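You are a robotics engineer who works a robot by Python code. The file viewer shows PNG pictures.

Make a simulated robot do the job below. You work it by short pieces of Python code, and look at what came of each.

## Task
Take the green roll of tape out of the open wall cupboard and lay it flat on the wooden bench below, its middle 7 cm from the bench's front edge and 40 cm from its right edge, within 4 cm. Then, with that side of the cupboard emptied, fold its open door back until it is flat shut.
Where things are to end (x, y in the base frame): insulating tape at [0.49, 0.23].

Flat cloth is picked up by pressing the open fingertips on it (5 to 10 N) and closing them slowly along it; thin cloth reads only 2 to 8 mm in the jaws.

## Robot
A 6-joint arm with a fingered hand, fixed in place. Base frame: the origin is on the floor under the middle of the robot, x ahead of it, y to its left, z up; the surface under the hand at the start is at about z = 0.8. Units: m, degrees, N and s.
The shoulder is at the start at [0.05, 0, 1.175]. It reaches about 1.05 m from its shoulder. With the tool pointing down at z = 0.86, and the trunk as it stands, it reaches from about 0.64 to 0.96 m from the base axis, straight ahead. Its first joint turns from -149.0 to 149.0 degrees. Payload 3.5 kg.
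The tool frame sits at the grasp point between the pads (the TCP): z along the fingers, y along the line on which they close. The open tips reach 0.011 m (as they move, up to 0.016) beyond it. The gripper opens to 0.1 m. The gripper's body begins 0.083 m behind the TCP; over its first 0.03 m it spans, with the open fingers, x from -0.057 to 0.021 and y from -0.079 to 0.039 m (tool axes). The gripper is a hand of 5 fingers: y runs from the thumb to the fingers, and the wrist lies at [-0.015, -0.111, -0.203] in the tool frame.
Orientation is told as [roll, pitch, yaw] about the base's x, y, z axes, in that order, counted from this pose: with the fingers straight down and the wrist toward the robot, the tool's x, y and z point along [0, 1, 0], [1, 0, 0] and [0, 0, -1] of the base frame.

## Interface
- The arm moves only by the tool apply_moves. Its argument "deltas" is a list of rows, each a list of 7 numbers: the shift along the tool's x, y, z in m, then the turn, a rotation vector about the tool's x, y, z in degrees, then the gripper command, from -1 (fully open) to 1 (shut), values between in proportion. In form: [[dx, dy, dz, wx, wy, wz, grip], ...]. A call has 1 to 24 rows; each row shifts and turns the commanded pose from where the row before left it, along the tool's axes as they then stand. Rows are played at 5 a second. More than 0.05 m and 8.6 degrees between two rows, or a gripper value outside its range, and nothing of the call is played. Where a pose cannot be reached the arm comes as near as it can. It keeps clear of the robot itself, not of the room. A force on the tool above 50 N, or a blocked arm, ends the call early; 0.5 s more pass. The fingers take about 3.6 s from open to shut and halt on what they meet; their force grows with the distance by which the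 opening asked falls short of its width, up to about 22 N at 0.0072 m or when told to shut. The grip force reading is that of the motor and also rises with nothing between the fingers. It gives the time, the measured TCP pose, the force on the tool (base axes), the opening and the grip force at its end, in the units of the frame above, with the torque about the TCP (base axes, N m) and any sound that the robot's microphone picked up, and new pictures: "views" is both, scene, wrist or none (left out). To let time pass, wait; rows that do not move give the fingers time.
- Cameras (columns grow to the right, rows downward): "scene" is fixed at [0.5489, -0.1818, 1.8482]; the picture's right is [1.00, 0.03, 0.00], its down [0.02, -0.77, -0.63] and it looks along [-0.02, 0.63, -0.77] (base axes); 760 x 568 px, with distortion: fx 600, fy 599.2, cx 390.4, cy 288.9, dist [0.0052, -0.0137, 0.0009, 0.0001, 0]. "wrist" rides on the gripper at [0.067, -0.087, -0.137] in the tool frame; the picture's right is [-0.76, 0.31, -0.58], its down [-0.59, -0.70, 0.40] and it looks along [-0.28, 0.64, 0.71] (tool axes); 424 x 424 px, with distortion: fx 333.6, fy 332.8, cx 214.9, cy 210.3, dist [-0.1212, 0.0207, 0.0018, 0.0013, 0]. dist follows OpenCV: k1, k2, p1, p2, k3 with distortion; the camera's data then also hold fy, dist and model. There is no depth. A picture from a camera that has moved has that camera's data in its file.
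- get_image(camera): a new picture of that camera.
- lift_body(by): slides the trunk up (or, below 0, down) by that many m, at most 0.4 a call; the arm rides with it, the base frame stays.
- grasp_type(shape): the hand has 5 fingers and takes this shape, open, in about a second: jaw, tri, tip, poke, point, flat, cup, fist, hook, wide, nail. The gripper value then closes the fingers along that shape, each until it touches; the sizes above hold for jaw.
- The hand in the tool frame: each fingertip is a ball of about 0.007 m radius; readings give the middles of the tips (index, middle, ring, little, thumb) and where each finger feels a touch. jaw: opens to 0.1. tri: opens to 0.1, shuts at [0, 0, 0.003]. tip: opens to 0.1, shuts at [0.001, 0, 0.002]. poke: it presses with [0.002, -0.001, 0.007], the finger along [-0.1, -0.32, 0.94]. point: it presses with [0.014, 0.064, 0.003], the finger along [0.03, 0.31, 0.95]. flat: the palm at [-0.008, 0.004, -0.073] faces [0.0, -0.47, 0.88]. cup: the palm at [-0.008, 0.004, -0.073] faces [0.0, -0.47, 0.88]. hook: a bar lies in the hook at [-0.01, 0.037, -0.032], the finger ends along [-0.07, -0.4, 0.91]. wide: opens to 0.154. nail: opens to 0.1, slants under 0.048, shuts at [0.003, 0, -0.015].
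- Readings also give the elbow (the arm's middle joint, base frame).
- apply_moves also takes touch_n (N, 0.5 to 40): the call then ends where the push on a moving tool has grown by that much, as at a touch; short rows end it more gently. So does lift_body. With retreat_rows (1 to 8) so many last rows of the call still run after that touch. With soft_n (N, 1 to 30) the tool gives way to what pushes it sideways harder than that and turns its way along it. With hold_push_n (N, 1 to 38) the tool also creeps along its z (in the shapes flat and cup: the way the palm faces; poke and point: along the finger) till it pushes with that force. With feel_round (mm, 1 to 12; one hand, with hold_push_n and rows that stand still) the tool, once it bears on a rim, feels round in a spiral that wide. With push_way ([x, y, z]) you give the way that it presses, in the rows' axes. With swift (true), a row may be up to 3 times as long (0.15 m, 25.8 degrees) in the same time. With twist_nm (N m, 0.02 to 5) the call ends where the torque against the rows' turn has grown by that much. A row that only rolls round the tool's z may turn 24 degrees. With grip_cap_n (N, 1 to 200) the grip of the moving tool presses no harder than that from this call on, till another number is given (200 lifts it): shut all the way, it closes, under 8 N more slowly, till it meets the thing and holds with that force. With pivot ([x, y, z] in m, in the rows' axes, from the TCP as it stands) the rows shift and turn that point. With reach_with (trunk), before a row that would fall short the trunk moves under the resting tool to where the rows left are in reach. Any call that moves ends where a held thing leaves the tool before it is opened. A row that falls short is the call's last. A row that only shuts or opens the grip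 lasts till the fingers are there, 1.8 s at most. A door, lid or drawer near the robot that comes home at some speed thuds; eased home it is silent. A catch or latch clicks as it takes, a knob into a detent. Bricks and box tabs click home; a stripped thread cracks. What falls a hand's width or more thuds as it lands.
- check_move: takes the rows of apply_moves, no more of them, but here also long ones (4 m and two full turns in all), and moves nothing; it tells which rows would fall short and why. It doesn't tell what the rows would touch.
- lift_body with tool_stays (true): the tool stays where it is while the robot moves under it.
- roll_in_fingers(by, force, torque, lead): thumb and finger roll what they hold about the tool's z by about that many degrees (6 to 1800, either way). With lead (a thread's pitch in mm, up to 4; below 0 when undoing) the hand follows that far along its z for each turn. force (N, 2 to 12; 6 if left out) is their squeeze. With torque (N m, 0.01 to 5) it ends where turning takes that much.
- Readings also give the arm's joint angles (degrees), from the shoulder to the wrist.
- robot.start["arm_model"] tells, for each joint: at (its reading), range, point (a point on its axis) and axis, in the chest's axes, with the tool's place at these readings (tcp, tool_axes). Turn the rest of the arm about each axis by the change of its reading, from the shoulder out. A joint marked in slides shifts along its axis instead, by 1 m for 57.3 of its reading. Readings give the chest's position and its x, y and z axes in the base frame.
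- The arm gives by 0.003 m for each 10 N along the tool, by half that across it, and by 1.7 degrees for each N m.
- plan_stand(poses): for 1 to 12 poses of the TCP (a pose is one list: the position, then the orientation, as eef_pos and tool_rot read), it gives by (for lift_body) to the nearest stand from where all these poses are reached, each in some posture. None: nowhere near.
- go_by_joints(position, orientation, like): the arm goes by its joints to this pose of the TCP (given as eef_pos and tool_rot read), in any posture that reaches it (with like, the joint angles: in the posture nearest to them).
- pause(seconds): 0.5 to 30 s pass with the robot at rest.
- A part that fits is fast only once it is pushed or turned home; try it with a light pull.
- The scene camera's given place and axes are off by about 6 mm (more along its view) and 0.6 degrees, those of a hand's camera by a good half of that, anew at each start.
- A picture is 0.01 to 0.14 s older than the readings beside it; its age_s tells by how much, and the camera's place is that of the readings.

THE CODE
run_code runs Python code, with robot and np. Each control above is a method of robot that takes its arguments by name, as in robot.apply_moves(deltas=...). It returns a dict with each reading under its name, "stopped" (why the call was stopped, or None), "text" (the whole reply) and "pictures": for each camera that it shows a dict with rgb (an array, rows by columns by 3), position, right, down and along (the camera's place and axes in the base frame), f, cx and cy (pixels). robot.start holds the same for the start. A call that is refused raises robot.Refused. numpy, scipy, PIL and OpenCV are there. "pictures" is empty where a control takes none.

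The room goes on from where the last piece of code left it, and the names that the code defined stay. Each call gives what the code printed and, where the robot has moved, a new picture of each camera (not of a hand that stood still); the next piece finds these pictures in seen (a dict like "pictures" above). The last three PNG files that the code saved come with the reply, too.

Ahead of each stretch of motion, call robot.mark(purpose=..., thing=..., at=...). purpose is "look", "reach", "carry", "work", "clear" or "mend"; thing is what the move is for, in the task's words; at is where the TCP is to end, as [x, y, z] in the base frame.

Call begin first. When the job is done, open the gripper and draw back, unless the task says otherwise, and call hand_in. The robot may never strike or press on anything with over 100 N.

Request:
begin()

```text
The code runs in /workdir/runs/start0.
time_s: 0.0
eef_pos: [0.4101, 0.3458, 1.3861]
tool_rot: [0.1, 0.0, 0.0]
wrist_force: [-0.3, 0.1, 0.4]
ft_torque: [0.0, -0.01, 0.0]
width: 0.0999
grip_force: 0.2
shape: jaw
fingertips: [[0.0062, 0.0549, 0.0], [-0.0108, 0.0573, 0.0035], [-0.0281, 0.0565, -0.0003], [-0.0434, 0.0526, -0.0215], [0.0007, -0.058, 0.0038]]
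joint angles: [-52.5, 135.1, 0.0, 6.0, -30.1, -107.9, 36.1]
elbow: [0.2573, 0.2733, 1.5174]
trunk travel left (down, up): [-0.67, 0.04]
chest position: [-0.0018, 0.0025, 1.1737]
chest axes: [[1.0, 0.0004, 0.0012], [-0.0004, 1.0, -0.0014], [-0.0013, 0.0014, 1.0]]
at 0 s; pictures: scene, wrist
```

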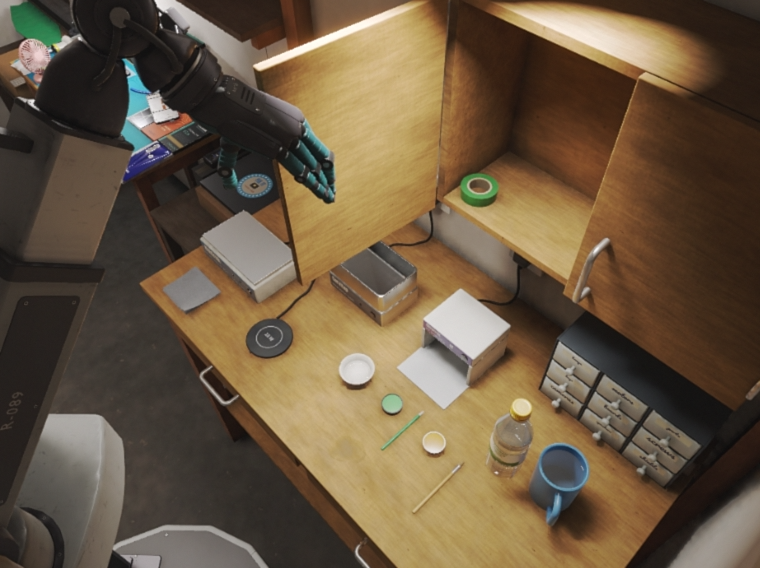

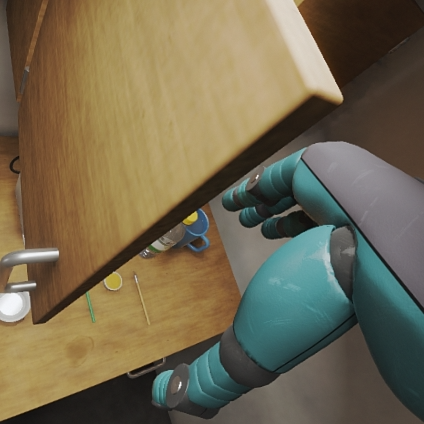

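```python
import json, cv2
from PIL import Image
s=robot.start
for k,v in s.items():
    if k not in('pictures',): print(k, v)
for n,p in s['pictures'].items():
    print(n,{k:v for k,v in p.items() if k!='rgb'})
    Image.fromarray(p['rgb']).resize((p['rgb'].shape[1]*2,p['rgb'].shape[0]*2),Image.LANCZOS).save(n+'0.png')
```

```text
stopped None
text time_s: 0.0
eef_pos: [0.4101, 0.3458, 1.3861]
tool_rot: [0.1, 0.0, 0.0]
wrist_force: [-0.3, 0.1, 0.4]
ft_torque: [0.0, -0.01, 0.0]
width: 0.0999
grip_force: 0.2
shape: jaw
fingertips: [[0.0062, 0.0549, 0.0], [-0.0108, 0.0573, 0.0035], [-0.0281, 0.0565, -0.0003], [-0.0434, 0.0526, -0.0215], [0.0007, -0.058, 0.0038]]
joint angles: [-52.5, 135.1, 0.0, 6.0, -30.1, -107.9, 36.1]
elbow: [0.2573, 0.2733, 1.5174]
trunk travel left (down, up): [-0.67, 0.04]
chest position: [-0.0018, 0.0025, 1.1737]
chest axes: [[1.0, 0.0004, 0.0012], [-0.0004, 1.0, -0.0014], [-0.0013, 0.0014, 1.0]]
time_s 0.0
eef_pos [0.4101, 0.3458, 1.3861]
tool_rot [0.1, 0.0, 0.0]
wrist_force [-0.3, 0.1, 0.4]
ft_torque [0.0, -0.01, 0.0]
width 0.0999
grip_force 0.2
shape jaw
fingertips [[0.0062, 0.0549, 0.0], [-0.0108, 0.0573, 0.0035], [-0.0281, 0.0565, -0.0003], [-0.0434, 0.0526, -0.0215], [0.0007, -0.058, 0.0038]]
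joint angles [-52.5, 135.1, 0.0, 6.0, -30.1, -107.9, 36.1]
elbow [0.2573, 0.2733, 1.5174]
trunk travel left (down, up) [-0.67, 0.04]
chest position [-0.0018, 0.0025, 1.1737]
chest axes [[1.0, 0.0004, 0.0012], [-0.0004, 1.0, -0.0014], [-0.0013, 0.0014, 1.0]]
arm_model {'at': [-52.55, 135.05, 0.0, 5.99, -30.08, -107.86, 36.12], 'range': [[-147.0, 147.0], [38.0, 138.0], [0.0, 0.0], [0.0, 19.0], [-164.0, 164.0], [-115.0, 115.0], [-172.0, 172.0]], 'point': [[0.0513, -0.0015, -0.1298], [0.0515, -0.0017, 0.0002], [0.2064, 0.1999, 0.2551], [0.2601, 0.2696, 0.3434], [0.2601, 0.2696, 0.3434], [0.3031, 0.3256, 0.4142], [0.3422, 0.3258, 0.3622]], 'axis': [[-0.0012, 0.0014, -1.0], [0.7939, -0.6081, -0.0018], [0.0, 0.0, 0.0], [0.4305, 0.5598, 0.708], [0.4305, 0.5598, 0.708], [0.4717, -0.8083, 0.3523], [0.6005, 0.0019, -0.7997]], 'slides': [False, False, False, True, False, False, False], 'tcp': [0.414, 0.3411, 0.2111], 'tool_axes': [[-0.0004, 1.0, 0.0021], [1.0, 0.0004, -0.0017], [-0.0017, 0.0021, -1.0]]}
scene {'position': array([ 0.5489, -0.1818,  1.8482]), 'right': array([0.9996, 0.0278, 0.    ]), 'down': array([ 0.0215, -0.7744, -0.6323]), 'along': array([-0.0176,  0.6321, -0.7747]), 'f': 600.0, 'cx': 390.4, 'cy': 288.9, 'fy': 599.2, 'dist': array([ 0.0052, -0.0137,  0.0009,  0.0001,  0.    ]), 'model': 'radial', 'age_s': 0.043}
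wrist {'position': array([0.3233, 0.4117, 1.5226]), 'right': array([ 0.3059, -0.7566,  0.578 ]), 'down': array([-0.7013, -0.5895, -0.4006]), 'along': array([ 0.6438, -0.2828, -0.711 ]), 'f': 333.6, 'cx': 214.9, 'cy': 210.3, 'fy': 332.8, 'dist': array([-0.1212,  0.0207,  0.0018,  0.0013,  0.    ]), 'model': 'radial', 'age_s': 0.022}
at 0 s; pictures: scene0.png, wrist0.png
```

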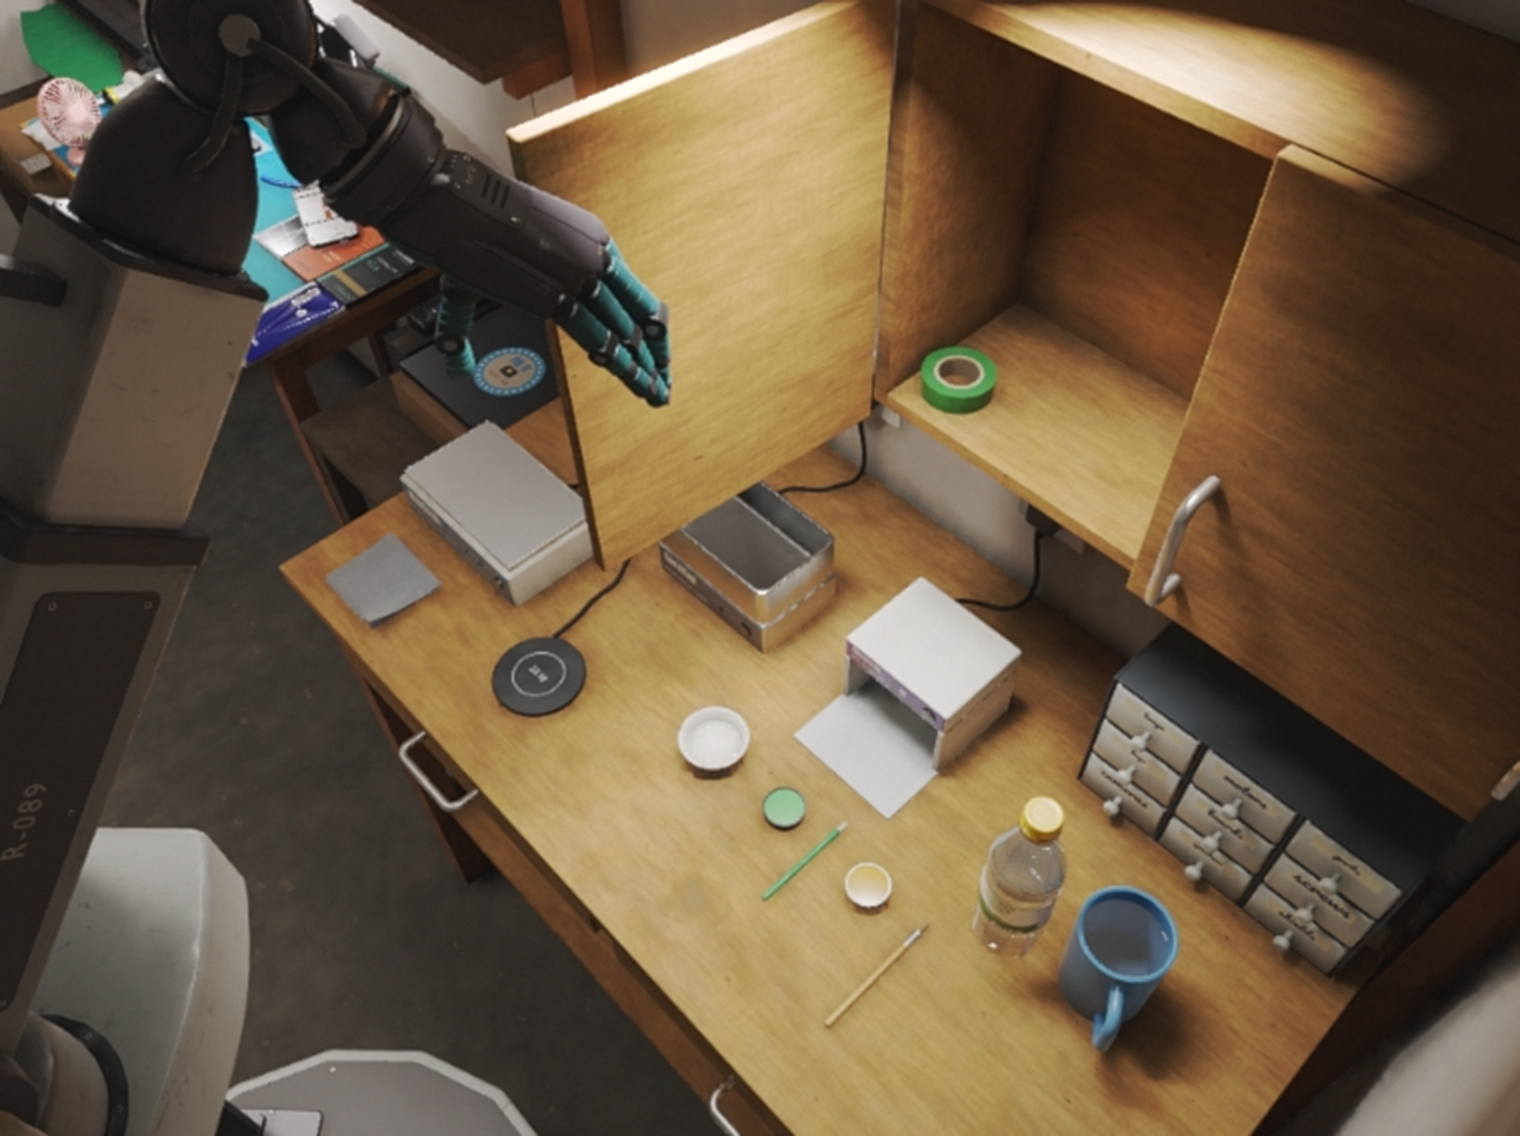

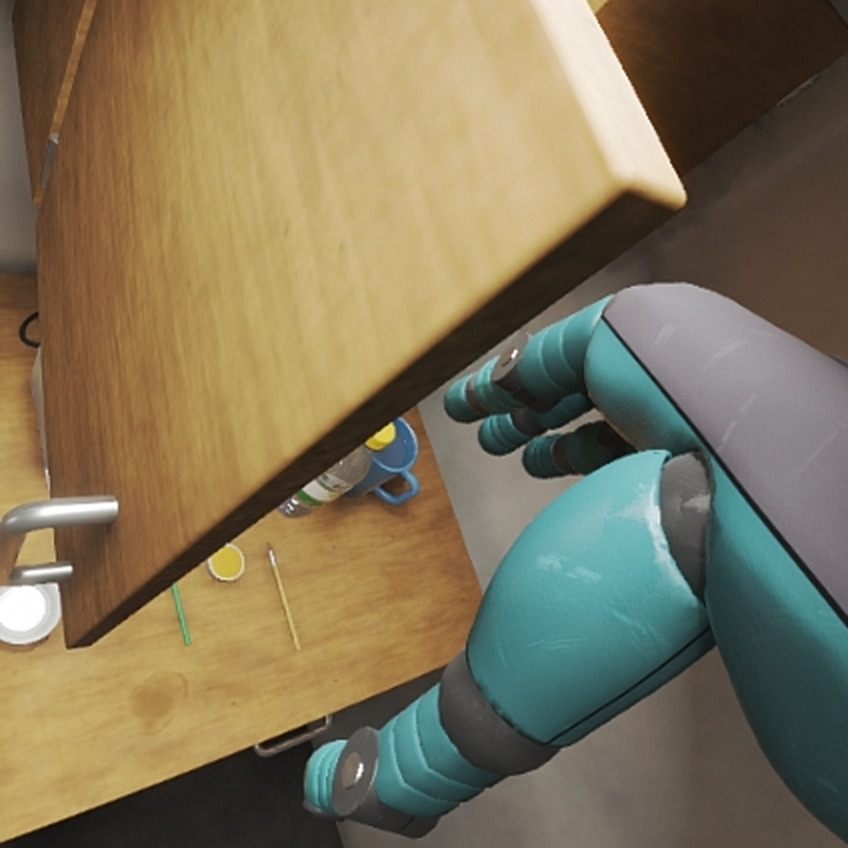

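```python
from scipy.spatial.transform import Rotation as Rot
np.set_printoptions(precision=4,suppress=True)
def Kof(p): return np.array([[p['f'],0,p['cx']],[0,p.get('fy',p['f']),p['cy']],[0,0,1.]])
def Rc(p): return np.array([p['right'],p['down'],p['along']]).T
def ray(p,u,v):
    x=cv2.undistortPointsIter(np.array([[[u,v]]],float),Kof(p),np.array(p['dist']),None,None,(3,50,1e-9))[0,0]
    d=Rc(p)@np.array([x[0],x[1],1]); return np.array(p['position']),d/np.linalg.norm(d)
def proj(p,X):
    X=np.atleast_2d(X).astype(float); c=(X-p['position'])@Rc(p)
    return cv2.projectPoints(c,np.zeros(3),np.zeros(3),Kof(p),np.array(p['dist']))[0][:,0]
def atz(p,u,v,z):
    o,d=ray(p,u,v); return o+d*(z-o[2])/d[2]
def tri(*obs):
    A=np.zeros((3,3));b=np.zeros(3);rs=[]
    for p,u,v in obs:
        o,d=ray(p,u,v);M=np.eye(3)-np.outer(d,d);A+=M;b+=M@o;rs.append((o,M))
    X=np.linalg.solve(A,b);return X,[round(float(np.linalg.norm(M@(X-o))),4) for o,M in rs]
S0=s['pictures']['scene'];W0=s['pictures']['wrist']
h=lambda a:(a-0.5)/2
for n,a,b in [('brush',(827,1023),(298,648)),('ycup',(868,885),(226,562)),('gbrush',(765,898),(188,643)),('stain',(695,898),(158,700)),('doortop out',(507,131),(620,185)),('doortop in',(522,141),(686,203)),('doorbot in',(606,570),(88,646)),('bowl',(713,738),(22,608)),('cap',(1043,812),(380,433))]:
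    print(n,*tri((S0,h(a[0]),h(a[1])),(W0,h(b[0]),h(b[1]))))
def crop(p,x0,y0,x1,y1,k,name):
    im=Image.fromarray(p['rgb'][y0:y1,x0:x1]).resize(((x1-x0)*k,(y1-y0)*k),Image.BICUBIC); im.save(name)
crop(S0,420,130,600,310,6,'a.png')
crop(S0,230,0,470,300,4,'b.png')
```

```text
brush [0.5741 0.1696 0.8182] [0.0042, 0.0042]
ycup [0.6101 0.2903 0.8288] [0.0048, 0.0048]
gbrush [0.5176 0.2801 0.8195] [0.004, 0.004]
stain [0.4547 0.2782 0.8211] [0.0033, 0.0033]
doortop out [0.3851 0.3971 1.5023] [0.005, 0.005]
doortop in [0.3946 0.388  1.5022] [0.0049, 0.0049]
doorbot in [0.399  0.3865 1.1551] [0.003, 0.003]
bowl [0.4611 0.4327 0.8433] [0.0046, 0.0046]
cap [0.73   0.2599 1.0239] [0.0078, 0.0078]
at 0 s; pictures: a.png, b.png
```

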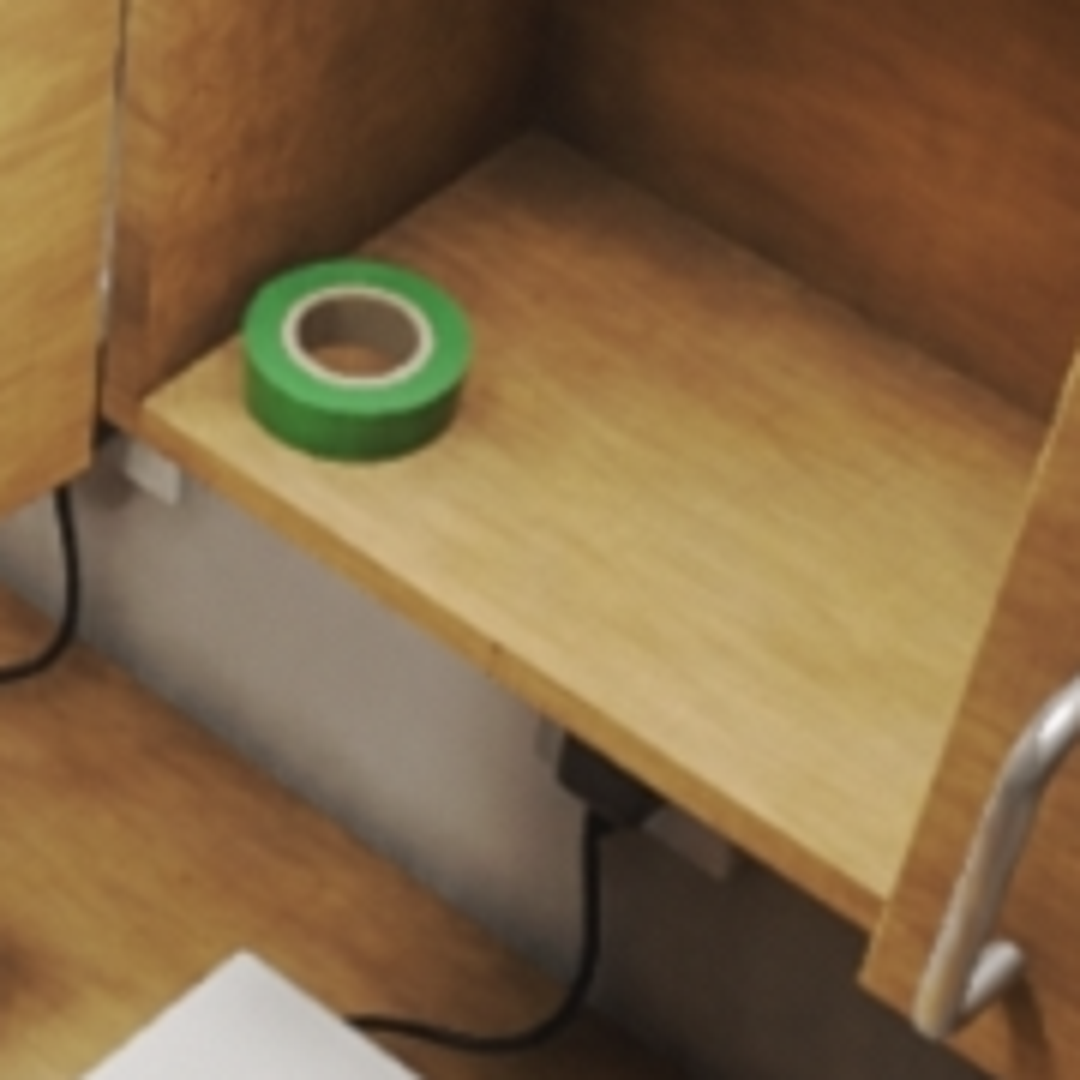

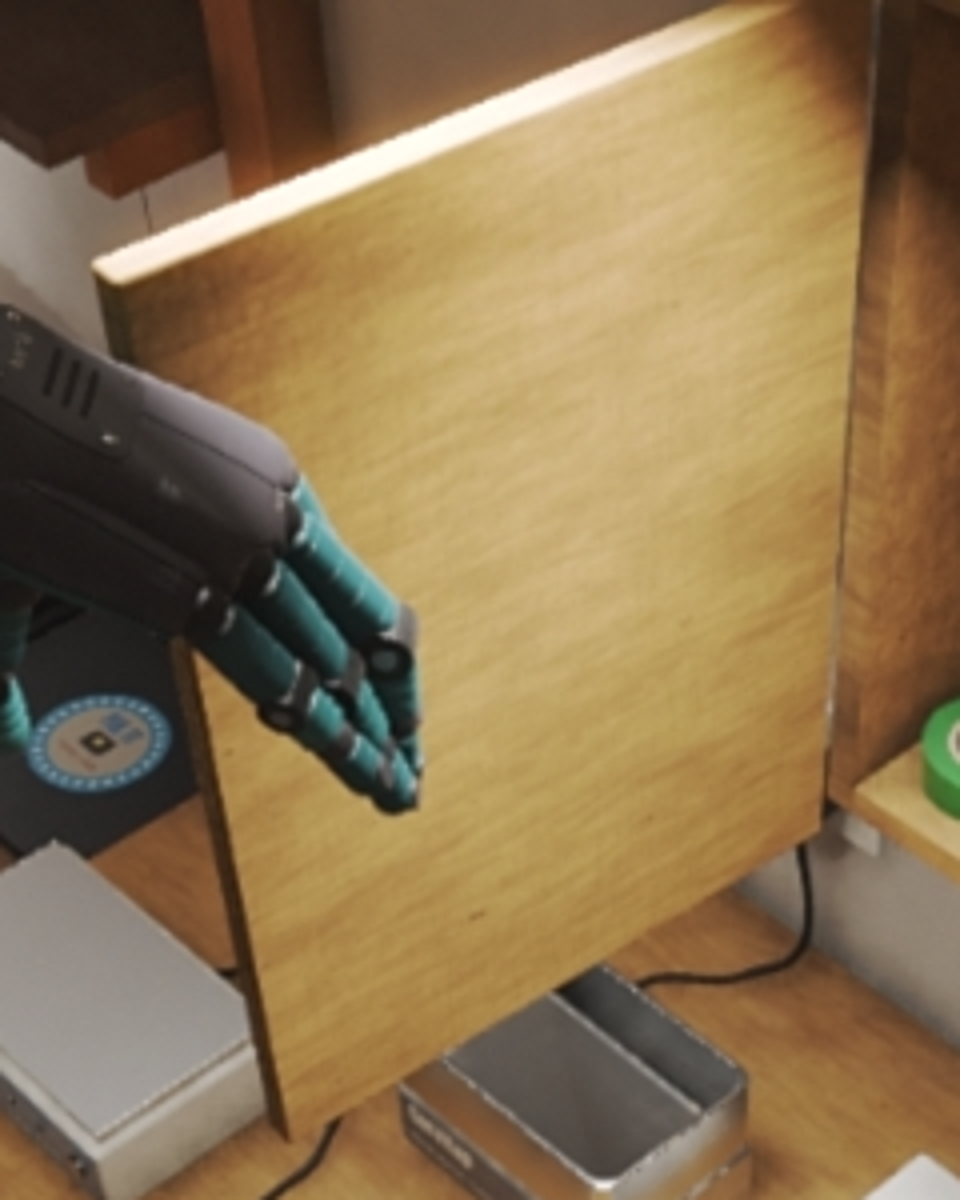

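```python
ca=lambda x,y:(420+(x+.5)/6-.5,130+(y+.5)/6-.5)
for z in (0.80,0.815):
    print('z',z)
    pts={n:atz(S0,h(a),h(b),z) for n,(a,b) in dict(FL=(280,570),F2=(785,1135),R1=(1252,1135),R2=(1360,985),B1=(880,480),B2=(1100,645)).items()}
    for k,v in pts.items():print(k,v)
    d=pts['F2']-pts['FL'];print(np.degrees(np.arctan2(d[1],d[0])));d/=np.linalg.norm(d)
    e=pts['R2']-pts['R1'];print(np.degrees(np.arctan2(e[1],e[0])))
    n=np.array([-d[1],d[0],0]);T=np.array([.49,.23,z]);print('front',(T-pts['FL'])@n,'right',(pts['R1']-T)@d, proj(S0,T)*2)
    w={n:atz(W0,h(a),h(b),z) for n,(a,b) in dict(F1=(0,838),F2=(440,668),R1=(420,410),R2=(481,590)).items()}
    print(w, 'front',(T-w['F1'])@n,(T-w['F2'])@n,'right',(w['R1']-T)@d,(w['R2']-T)@d)
for zb in (1.14,1.15,1.16):
    print('zb',zb)
    for n,(a,b),dz in [('door hinge bot',ca(88,465),0),('shelf FL',ca(145,403),.016),('shelf FR',ca(885,903),.016),('shelf BL',ca(535,128),.016),('shelf BR',ca(1045,418),.016),('rdoor bot',ca(860,980),0),('door free',(h(606),h(570)),0),('tape top',ca(357,335),.038),('tape l',ca(243,335),.038),('tape r',ca(471,338),.038)]:
        print(n,atz(S0,a,b,zb+dz))
print('top')
for n,a in [('rdoor top out',(1277,158)),('rdoor top in',(1288,146)),('rdoor top r',(1519,250)),('doortop in',(522,141)),('doortop2',(860,5)),('top front',(925,0)),]:
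    print(n,atz(S0,h(a[0]),h(a[1]),1.5))
```

```text
z 0.8
FL [-0.0433  0.6701  0.8   ]
F2 [0.5444 0.0862 0.8   ]
R1 [0.9259 0.0968 0.8   ]
R2 [1.0485 0.2243 0.8   ]
B1 [0.6401 0.8303 0.8   ]
B2 [0.8711 0.5902 0.8   ]
-44.80922248411679
46.12549356791763
front 0.06365208712572243 right 0.403079261806756 [[727.7382 960.7976]]
{'F1': array([0.2913, 0.3352, 0.8   ]), 'F2': array([ 0.6486, -0.025 ,  0.8   ]), 'R1': array([0.9826, 0.147 , 0.8   ]), 'R2': array([ 0.7818, -0.0498,  0.8   ])} front 0.0654334728358912 0.06912176349956595 right 0.40799022982155897 0.40420024625177536
z 0.815
FL [-0.0349  0.6579  0.815 ]
F2 [0.5445 0.0824 0.815 ]
R1 [0.9205 0.0928 0.815 ]
R2 [1.0413 0.2185 0.815 ]
B1 [0.6387 0.8158 0.815 ]
B2 [0.8665 0.5792 0.815 ]
-44.80922248411679
46.12549356791759
front 0.06632799941032526 right 0.4020621348893557 [[727.1579 954.2623]]
{'F1': array([0.292 , 0.3367, 0.815 ]), 'F2': array([ 0.6419, -0.016 ,  0.815 ]), 'R1': array([0.9689, 0.1525, 0.815 ]), 'R2': array([ 0.7722, -0.0403,  0.815 ])} front 0.06383797799533379 0.06744970574736293 right 0.3944078284230525 0.39069651874414446
zb 1.14
door hinge bot [0.6029 0.5794 1.14  ]
shelf FL [0.6184 0.5883 1.156 ]
shelf FR [0.7988 0.4076 1.156 ]
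shelf BL [0.741  0.7161 1.156 ]
shelf BR [0.8724 0.5892 1.156 ]
rdoor bot [0.7942 0.3955 1.14  ]
door free [0.3983 0.4005 1.14  ]
tape top [0.6762 0.5937 1.178 ]
tape l [0.6444 0.5928 1.178 ]
tape r [0.708  0.5933 1.178 ]
zb 1.15
door hinge bot [0.6022 0.5687 1.15  ]
shelf FL [0.6174 0.5772 1.166 ]
shelf FR [0.7952 0.3991 1.166 ]
shelf BL [0.7383 0.7031 1.166 ]
shelf BR [0.8678 0.578  1.166 ]
rdoor bot [0.7908 0.3874 1.15  ]
door free [0.4005 0.3923 1.15  ]
tape top [0.6743 0.5821 1.188 ]
tape l [0.6429 0.5812 1.188 ]
tape r [0.7056 0.5817 1.188 ]
zb 1.16
door hinge bot [0.6014 0.5579 1.16  ]
shelf FL [0.6164 0.5661 1.176 ]
shelf FR [0.7916 0.3906 1.176 ]
shelf BL [0.7355 0.6902 1.176 ]
shelf BR [0.8631 0.5669 1.176 ]
rdoor bot [0.7873 0.3792 1.16  ]
door free [0.4026 0.3841 1.16  ]
tape top [0.6724 0.5705 1.198 ]
tape l [0.6415 0.5697 1.198 ]
tape r [0.7032 0.5702 1.198 ]
top
rdoor top out [0.7932 0.3949 1.5   ]
rdoor top in [0.8018 0.4067 1.5   ]
rdoor top r [0.8915 0.3175 1.5   ]
doortop in [0.3943 0.4001 1.5   ]
doortop2 [0.5767 0.5594 1.5   ]
top front [0.617  0.5671 1.5   ]
at 0 s; pictures: none, as the robot has not moved
```

```python
from scipy.interpolate import CubicSpline, PchipInterpolator
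from scipy.optimize import least_squares
R0=np.array([[0,1,0],[1,0,0],[0,0,-1.]]).T
def RR(rpy): return Rot.from_euler('xyz',rpy,degrees=True).as_matrix()@R0
def rpy_of(R): return Rot.from_matrix(R@R0.T).as_euler('xyz',degrees=True)
TH=np.radians(45);A=np.array([np.cos(TH),np.sin(TH),0]);B=np.array([-np.sin(TH),np.cos(TH),0]);Z=np.array([0,0,1.])
def P(a,b,z): return a*A+b*B+z*Z
def ab(X): X=np.array(X); return np.stack([X@A,X@B,X@Z],-1)
AM=s['arm_model']
def fk(q,chest=np.array(s['chest position']),CA=np.array(s['chest axes']).T):
    R=np.eye(3);t=np.zeros(3)
    for i in range(7):
        ax=np.array(AM['axis'][i]);d=q[i]-AM['at'][i]
        if not ax.any(): continue
        ax=ax/np.linalg.norm(ax)
        if AM['slides'][i]: Ri=np.eye(3);ti=ax*d/57.3
        else:
            Ri=Rot.from_rotvec(ax*np.radians(d)).as_matrix();pt=np.array(AM['point'][i]);ti=pt-Ri@pt
        t=R@ti+t;R=R@Ri
    return chest+CA@(R@np.array(AM['tcp'])+t),CA@R@np.array(AM['tool_axes']).T
def ik(p,R,q0,chest=np.array(s['chest position'])):
    def f(q):
        pp,Rr=fk(q,chest);return np.r_[(pp-p)*5,Rot.from_matrix(Rr@R.T).as_rotvec(),1e-6*(q-q0)]
    return least_squares(f,np.array(q0,float)).x
def path(wps,v=0.03,w=6.0,n=None,ease=True):
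    # wps: (pos,rpy,grip); smooth curve through them, eased at the ends
    X=np.array([np.r_[p,r,g] for p,r,g in wps],float)
    d=[max(np.linalg.norm(X[i+1,:3]-X[i,:3])/v,np.degrees(Rot.from_matrix(RR(X[i+1,3:6])@RR(X[i,3:6]).T).magnitude())/w,1e-3) for i in range(len(X)-1)]
    t=np.r_[0,np.cumsum(d)];Y=X.copy();Y[:,:3]=ab(X[:,:3]);f=PchipInterpolator(t,Y)
    n=n or int(np.ceil(t[-1]*1.25))+1
    u=np.linspace(0,1,n+1)
    if ease:
        um=(u[1:]+u[:-1])/2;sp=np.minimum(1,np.minimum(um,1-um)/0.2+0.15);u=np.r_[0,np.cumsum(sp)]/sp.sum()
    return [(P(*y[:3]),RR(y[3:6]),y[6]) for y in f(np.clip(u,0,1)*t[-1])]
def rows(ps):
    return [[*map(float,a[1].T@(b[0]-a[0])),*map(float,Rot.from_matrix(a[1].T@b[1]).as_rotvec(degrees=True)),float(np.clip(b[2],-1,1))] for a,b in zip(ps[:-1],ps[1:])]
last=s
def cur(g): return (np.array(last['eef_pos']),np.array(last['tool_rot']),g)
WR=np.array([-.015,-.111,-.203]);CAM=np.array([.067,-.087,-.137])
def show(ps,step=1):
    q=np.array(last['joint angles'],float)
    for i,(p,R,g) in enumerate(ps):
        q=ik(p,R,q,np.array(last['chest position']))
        if i%step==0 or i==len(ps)-1: print(i,'tcp',ab(p).round(3),'cam',ab(p+R@CAM).round(3),'wr',ab(p+R@WR).round(3),q.round(0))
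Rs=RR(s['tool_rot']);camR=Rs.T@Rc(W0);camT=Rs.T@(W0['position']-np.array(s['eef_pos']))
def wcam(p,R):
    c=dict(W0);M=R@camR;c.update(position=p+R@camT,right=M[:,0],down=M[:,1],along=M[:,2]);return c
print('cam in scene',proj(S0,W0['position']),'wrist',proj(S0,np.array(s['eef_pos'])+Rs@WR))
tips=np.array(s['eef_pos'])+np.array(s['fingertips'])@Rs.T
def over(p,pts,box,k,name):
    x0,y0,x1,y1=box
    im=np.array(Image.fromarray(p['rgb'][y0:y1,x0:x1]).resize(((x1-x0)*k,(y1-y0)*k),Image.BICUBIC))
    for X,r in pts:
        u=proj(p,X)[0];dd=(X-p['position'])@p['along']
        cv2.circle(im,(int((u[0]-x0+.5)*k),int((u[1]-y0+.5)*k)),max(1,int(r/dd*p['f']*k)),(255,0,0),1)
    Image.fromarray(im).save(name)
over(S0,[(t,.007) for t in tips]+[(W0['position'],.02)],(130,0,350,220),5,'a.png')
over(W0,[(t,.007) for t in tips],(120,150,340,424),4,'b.png')
tape=P(.891,-.063,1.185)
for pp,r in [(P(.70,-.135,1.30),[12,0,45]),(P(.80,-.11,1.25),[15,0,55]),(P(.88,-.075,1.22),[15,0,55])]:
    print(proj(wcam(pp,RR(r)),[tape,P(.845,-.028,1.166),P(1.02,-.028,1.166)]))
ps=path([cur(-1),(P(.585,-.115,1.36),[5,0,15],-1),(P(.72,-.135,1.29),[13,0,48],-1)])
show(ps);print(robot.check_move(deltas=rows(ps))['text'])
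```

```text
cam in scene [[191.8716  43.7446]] wrist [[123.5996  19.5372]]
[[167.7637 141.3126]
 [116.9189 160.9033]
 [178.7724  86.9915]]
[[187.5913 192.4301]
 [116.7667 213.8161]
 [215.0476 120.3188]]
[[182.6352 271.2715]
 [ 85.5494 304.8785]
 [218.3989 154.9061]]
0 tcp [ 0.535 -0.045  1.386] cam [0.52  0.063 1.523] wr [0.445 0.022 1.589] [ -53.  135.    0.    6.  -30. -108.   36.]
1 tcp [ 0.539 -0.055  1.384] cam [0.521 0.053 1.522] wr [0.447 0.009 1.587] [ -51.  135.    0.    6.  -28. -107.   35.]
2 tcp [ 0.549 -0.074  1.379] cam [0.524 0.03  1.518] wr [ 0.451 -0.018  1.581] [ -47.  134.    0.    6.  -24. -103.   31.]
3 tcp [ 0.563 -0.096  1.371] cam [0.528 0.003 1.512] wr [ 0.458 -0.052  1.573] [ -43.  133.    0.    6.  -18. -100.   27.]
4 tcp [ 0.578 -0.112  1.364] cam [ 0.534 -0.018  1.505] wr [ 0.468 -0.079  1.565] [-39. 132.   0.   6. -12. -96.  22.]
5 tcp [ 0.595 -0.118  1.355] cam [ 0.542 -0.031  1.498] wr [ 0.48  -0.098  1.555] [-37. 130.   0.   6.  -7. -94.  18.]
6 tcp [ 0.612 -0.123  1.346] cam [ 0.551 -0.043  1.49 ] wr [ 0.495 -0.117  1.546] [-35. 129.   0.   7.  -2. -91.  14.]
7 tcp [ 0.631 -0.127  1.336] cam [ 0.563 -0.056  1.481] wr [ 0.512 -0.135  1.535] [-33. 127.   0.   7.   3. -89.  10.]
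8 tcp [ 0.651 -0.13   1.326] cam [ 0.576 -0.068  1.472] wr [ 0.532 -0.152  1.524] [-32. 124.   0.   8.   8. -87.   5.]
9 tcp [ 0.672 -0.133  1.315] cam [ 0.591 -0.08   1.462] wr [ 0.554 -0.169  1.512] [-30. 122.   0.   9.  12. -86.   0.]
10 tcp [ 0.694 -0.134  1.304] cam [ 0.609 -0.092  1.451] wr [ 0.58  -0.185  1.499] [-30. 120.   0.  10.  17. -85.  -5.]
11 tcp [ 0.711 -0.135  1.294] cam [ 0.624 -0.101  1.443] wr [ 0.602 -0.196  1.489] [-29. 118.   0.  11.  20. -85.  -9.]
12 tcp [ 0.72  -0.135  1.29 ] cam [ 0.631 -0.105  1.439] wr [ 0.612 -0.201  1.484] [-29. 117.   0.  11.  22. -85. -10.]
every row is in reach
fingertips at the last pose, as now bent (base frame): [[0.639, 0.456, 1.291], [0.652, 0.447, 1.283], [0.665, 0.436, 1.283], [0.676, 0.42, 1.3], [0.567, 0.369, 1.286]]
at 0 s; pictures: scene, wrist, a.png, b.png
```

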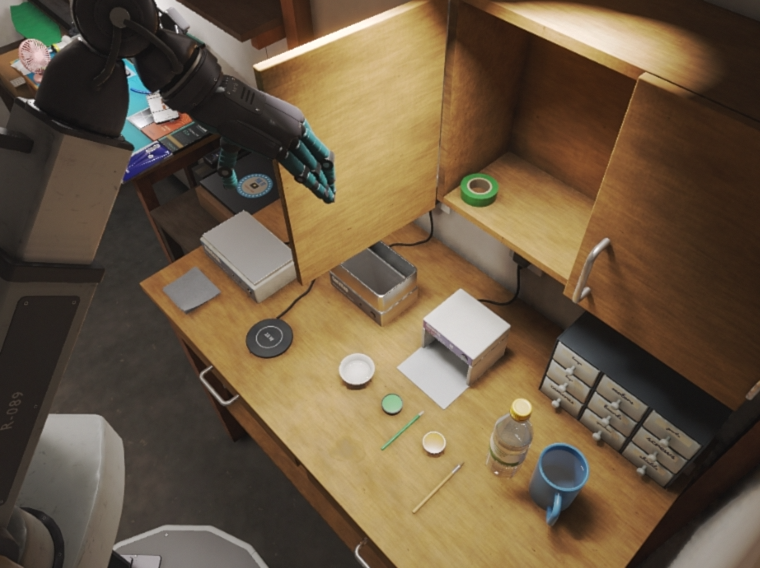

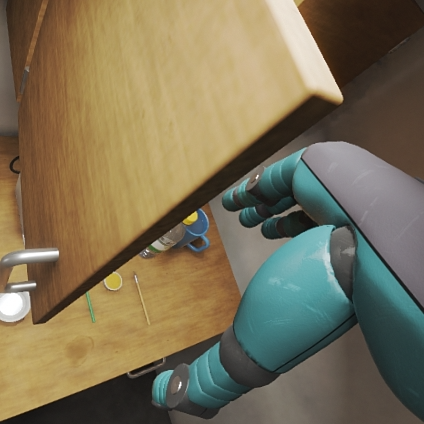

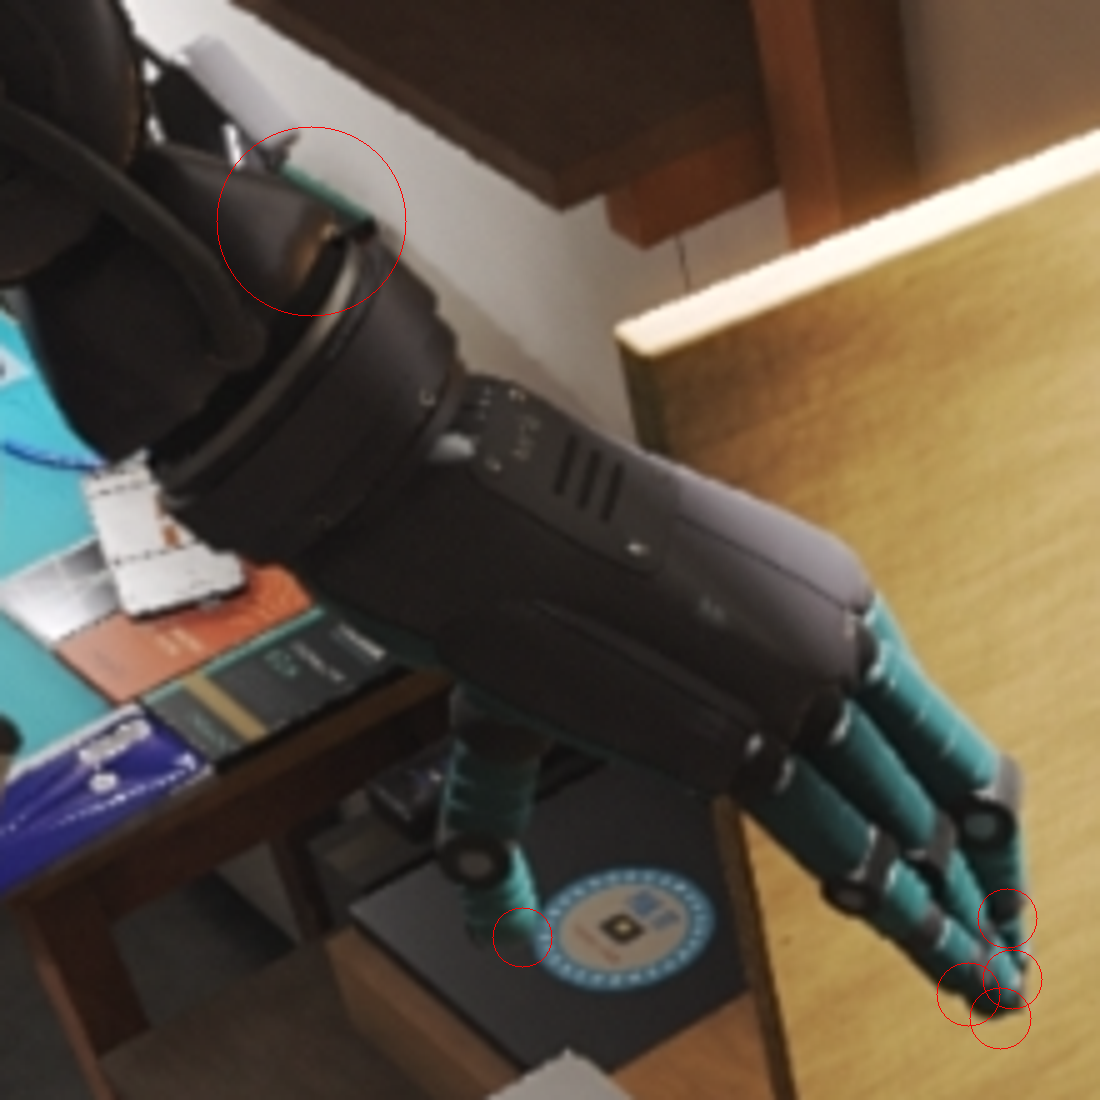

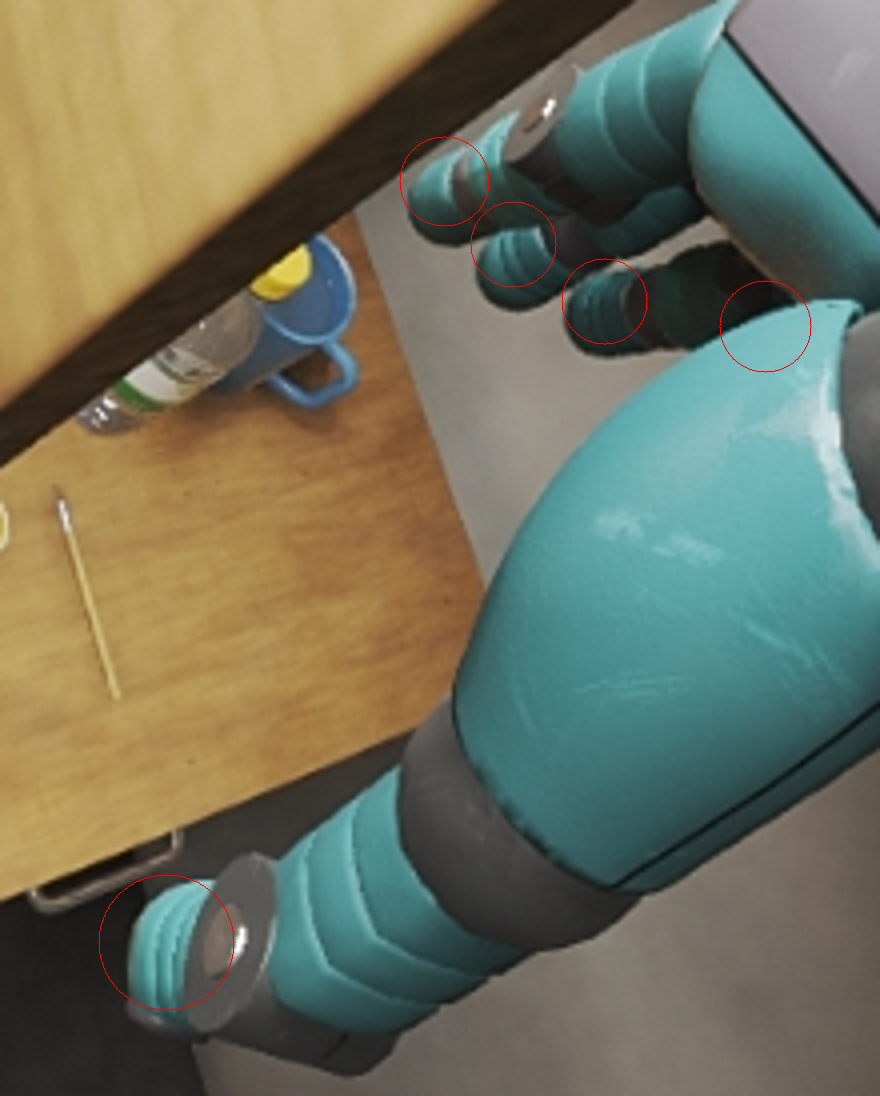

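```python
views=[(np.array(s['eef_pos']),Rs,W0,S0)]
def go(ps,quiet=False,**kw):
    global last
    rs=rows(ps) if isinstance(ps[0],tuple) else ps
    kw.setdefault('views','both')
    last=robot.apply_moves(deltas=rs,**kw)
    if not quiet: print(last['text'])
    if 'wrist' in last['pictures']: views.append((np.array(last['eef_pos']),RR(last['tool_rot']),last['pictures']['wrist'],last['pictures'].get('scene')))
    return last
ps=path([cur(-1),(P(.548,-.125,1.38),[4,0,16],-1),(P(.70,-.145,1.30),[12,0,48],-1)])
show(ps)
dmin=min(np.linalg.norm(p+R@CAM-np.array([.39,.394,min(1.5,(p+R@CAM)[2])])) for p,R,g in ps);print(dmin)
if dmin>0.04:
    robot.mark(purpose='reach',thing='green roll of tape',at=list(map(float,P(.891,-.063,1.182))))
    last=robot.grasp_type(shape='tri');print(last['text'])
    go(ps)
```

```text
0 tcp [ 0.535 -0.045  1.386] cam [0.52  0.063 1.523] wr [0.445 0.022 1.589] [ -53.  135.    0.    6.  -30. -108.   36.]
1 tcp [ 0.535 -0.057  1.386] cam [0.516 0.051 1.524] wr [0.442 0.007 1.589] [ -51.  135.    0.    6.  -28. -107.   34.]
2 tcp [ 0.537 -0.081  1.385] cam [0.51  0.024 1.524] wr [ 0.438 -0.026  1.588] [ -46.  136.    0.    6.  -23. -104.   29.]
3 tcp [ 0.541 -0.108  1.383] cam [ 0.504 -0.008  1.523] wr [ 0.436 -0.064  1.585] [ -41.  136.    0.    5.  -16. -101.   23.]
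4 tcp [ 0.547 -0.124  1.381] cam [ 0.5   -0.03   1.522] wr [ 0.436 -0.093  1.582] [-37. 135.   0.   5. -10. -99.  18.]
5 tcp [ 0.555 -0.129  1.377] cam [ 0.5   -0.043  1.519] wr [ 0.441 -0.112  1.578] [-34. 134.   0.   6.  -5. -97.  14.]
6 tcp [ 0.568 -0.134  1.37 ] cam [ 0.505 -0.055  1.513] wr [ 0.451 -0.13   1.57 ] [-32. 133.   0.   6.   0. -95.  10.]
7 tcp [ 0.586 -0.138  1.361] cam [ 0.516 -0.067  1.505] wr [ 0.468 -0.147  1.56 ] [-30. 131.   0.   6.   5. -94.   6.]
8 tcp [ 0.608 -0.141  1.349] cam [ 0.532 -0.079  1.494] wr [ 0.491 -0.163  1.547] [-29. 128.   0.   7.   9. -92.   2.]
9 tcp [ 0.634 -0.143  1.335] cam [ 0.553 -0.09   1.481] wr [ 0.518 -0.179  1.533] [-28. 125.   0.   8.  14. -90.  -2.]
10 tcp [ 0.663 -0.144  1.32 ] cam [ 0.578 -0.101  1.467] wr [ 0.55  -0.193  1.516] [-28. 122.   0.   9.  17. -88.  -7.]
11 tcp [ 0.688 -0.145  1.306] cam [ 0.6   -0.109  1.454] wr [ 0.578 -0.203  1.502] [-28. 120.   0.  10.  20. -87. -10.]
12 tcp [ 0.7   -0.145  1.3  ] cam [ 0.611 -0.113  1.448] wr [ 0.592 -0.208  1.495] [-28. 119.   0.  11.  21. -86. -11.]
0.05469814005086721
time_s: 0.9
eef_pos: [0.4105, 0.3453, 1.3859]
tool_rot: [0.0, -0.1, 0.0]
wrist_force: [0.5, 0.7, -0.1]
ft_torque: [-0.01, 0.0, 0.02]
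width: 0.0996
grip_force: 0.1
shape: tri
fingertips: [[0.0089, 0.0555, -0.0005], [-0.0092, 0.058, 0.0041], [-0.0241, -0.0158, -0.0347], [-0.0348, -0.0148, -0.0416], [0.0007, -0.058, 0.0038]]
joint angles: [-52.5, 135.0, 0.0, 6.0, -30.1, -107.8, 36.1]
elbow: [0.2557, 0.2701, 1.5174]
trunk travel left (down, up): [-0.67, 0.04]
chest position: [-0.0018, 0.0025, 1.1737]
chest axes: [[1.0, 0.0, 0.0013], [0.0, 1.0, -0.0014], [-0.0013, 0.0014, 1.0]]
time_s: 4.4
eef_pos: [0.6019, 0.389, 1.2984]
tool_rot: [11.7, 0.0, 47.9]
wrist_force: [0.1, 0.7, 0.4]
ft_torque: [0.02, 0.02, 0.01]
width: 0.0996
grip_force: 0.0
shape: tri
fingertips: [[0.0089, 0.0555, -0.0005], [-0.0092, 0.058, 0.0041], [-0.0247, -0.0154, -0.0398], [-0.0334, -0.0155, -0.0476], [0.0007, -0.058, 0.0038]]
joint angles: [-27.2, 118.7, 0.0, 10.7, 21.5, -86.2, -11.8]
elbow: [0.4919, 0.2307, 1.4457]
joints allow a turn about the tool's z of: [90.0, -40.0]
trunk travel left (down, up): [-0.67, 0.04]
chest position: [-0.0002, 0.0019, 1.1741]
chest axes: [[1.0, 0.0, 0.0007], [0.0, 1.0, -0.0013], [-0.0007, 0.0013, 1.0]]
at 4 s; pictures: scene, wrist
```

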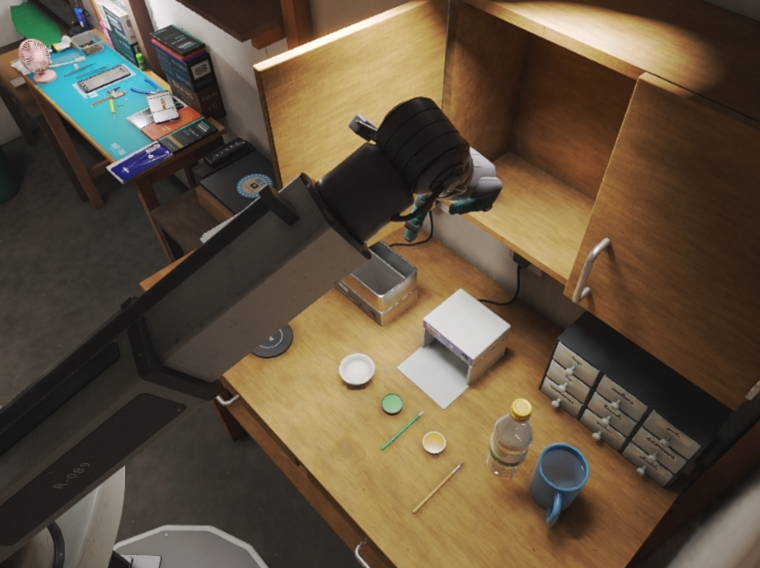

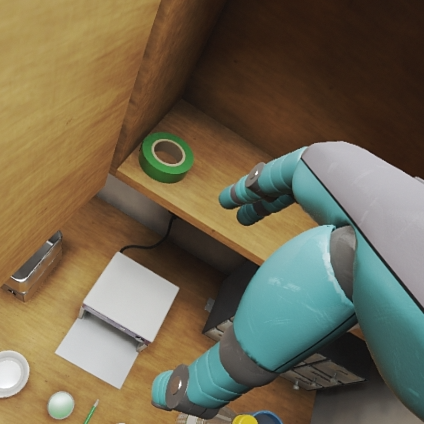

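```python
W1=seen['wrist'];S1=seen['scene']
print({k:v for k,v in W1.items() if k!='rgb'})
def avg(cam,n=6):
    L=[robot.get_image(camera=cam)['pictures'][cam] for _ in range(n)]
    p=dict(L[-1]);p['rgb']=np.mean([l['rgb'] for l in L],0).round().astype(np.uint8);return p
r=robot.get_image(camera='wrist');print(r['text']);W1=r['pictures']['wrist'];print(W1['position'])
crop(W1,90,80,230,220,7,'a.png')
crop(W1,0,220,204,424,5,'b.png')
crop(S0,330,270,534,474,5,'c.png')
```

```text
{'position': array([0.5153, 0.3502, 1.4465]), 'right': array([ 0.8428, -0.3496,  0.4094]), 'down': array([-0.1065, -0.8537, -0.5098]), 'along': array([ 0.5278,  0.386 , -0.7567]), 'f': 333.6, 'cx': 214.9, 'cy': 210.3, 'fy': 332.8, 'dist': array([-0.1212,  0.0207,  0.0018,  0.0013,  0.    ]), 'model': 'radial', 'age_s': 0.036}
taken
[0.5153 0.3502 1.4465]
at 4 s; pictures: a.png, b.png, c.png
```

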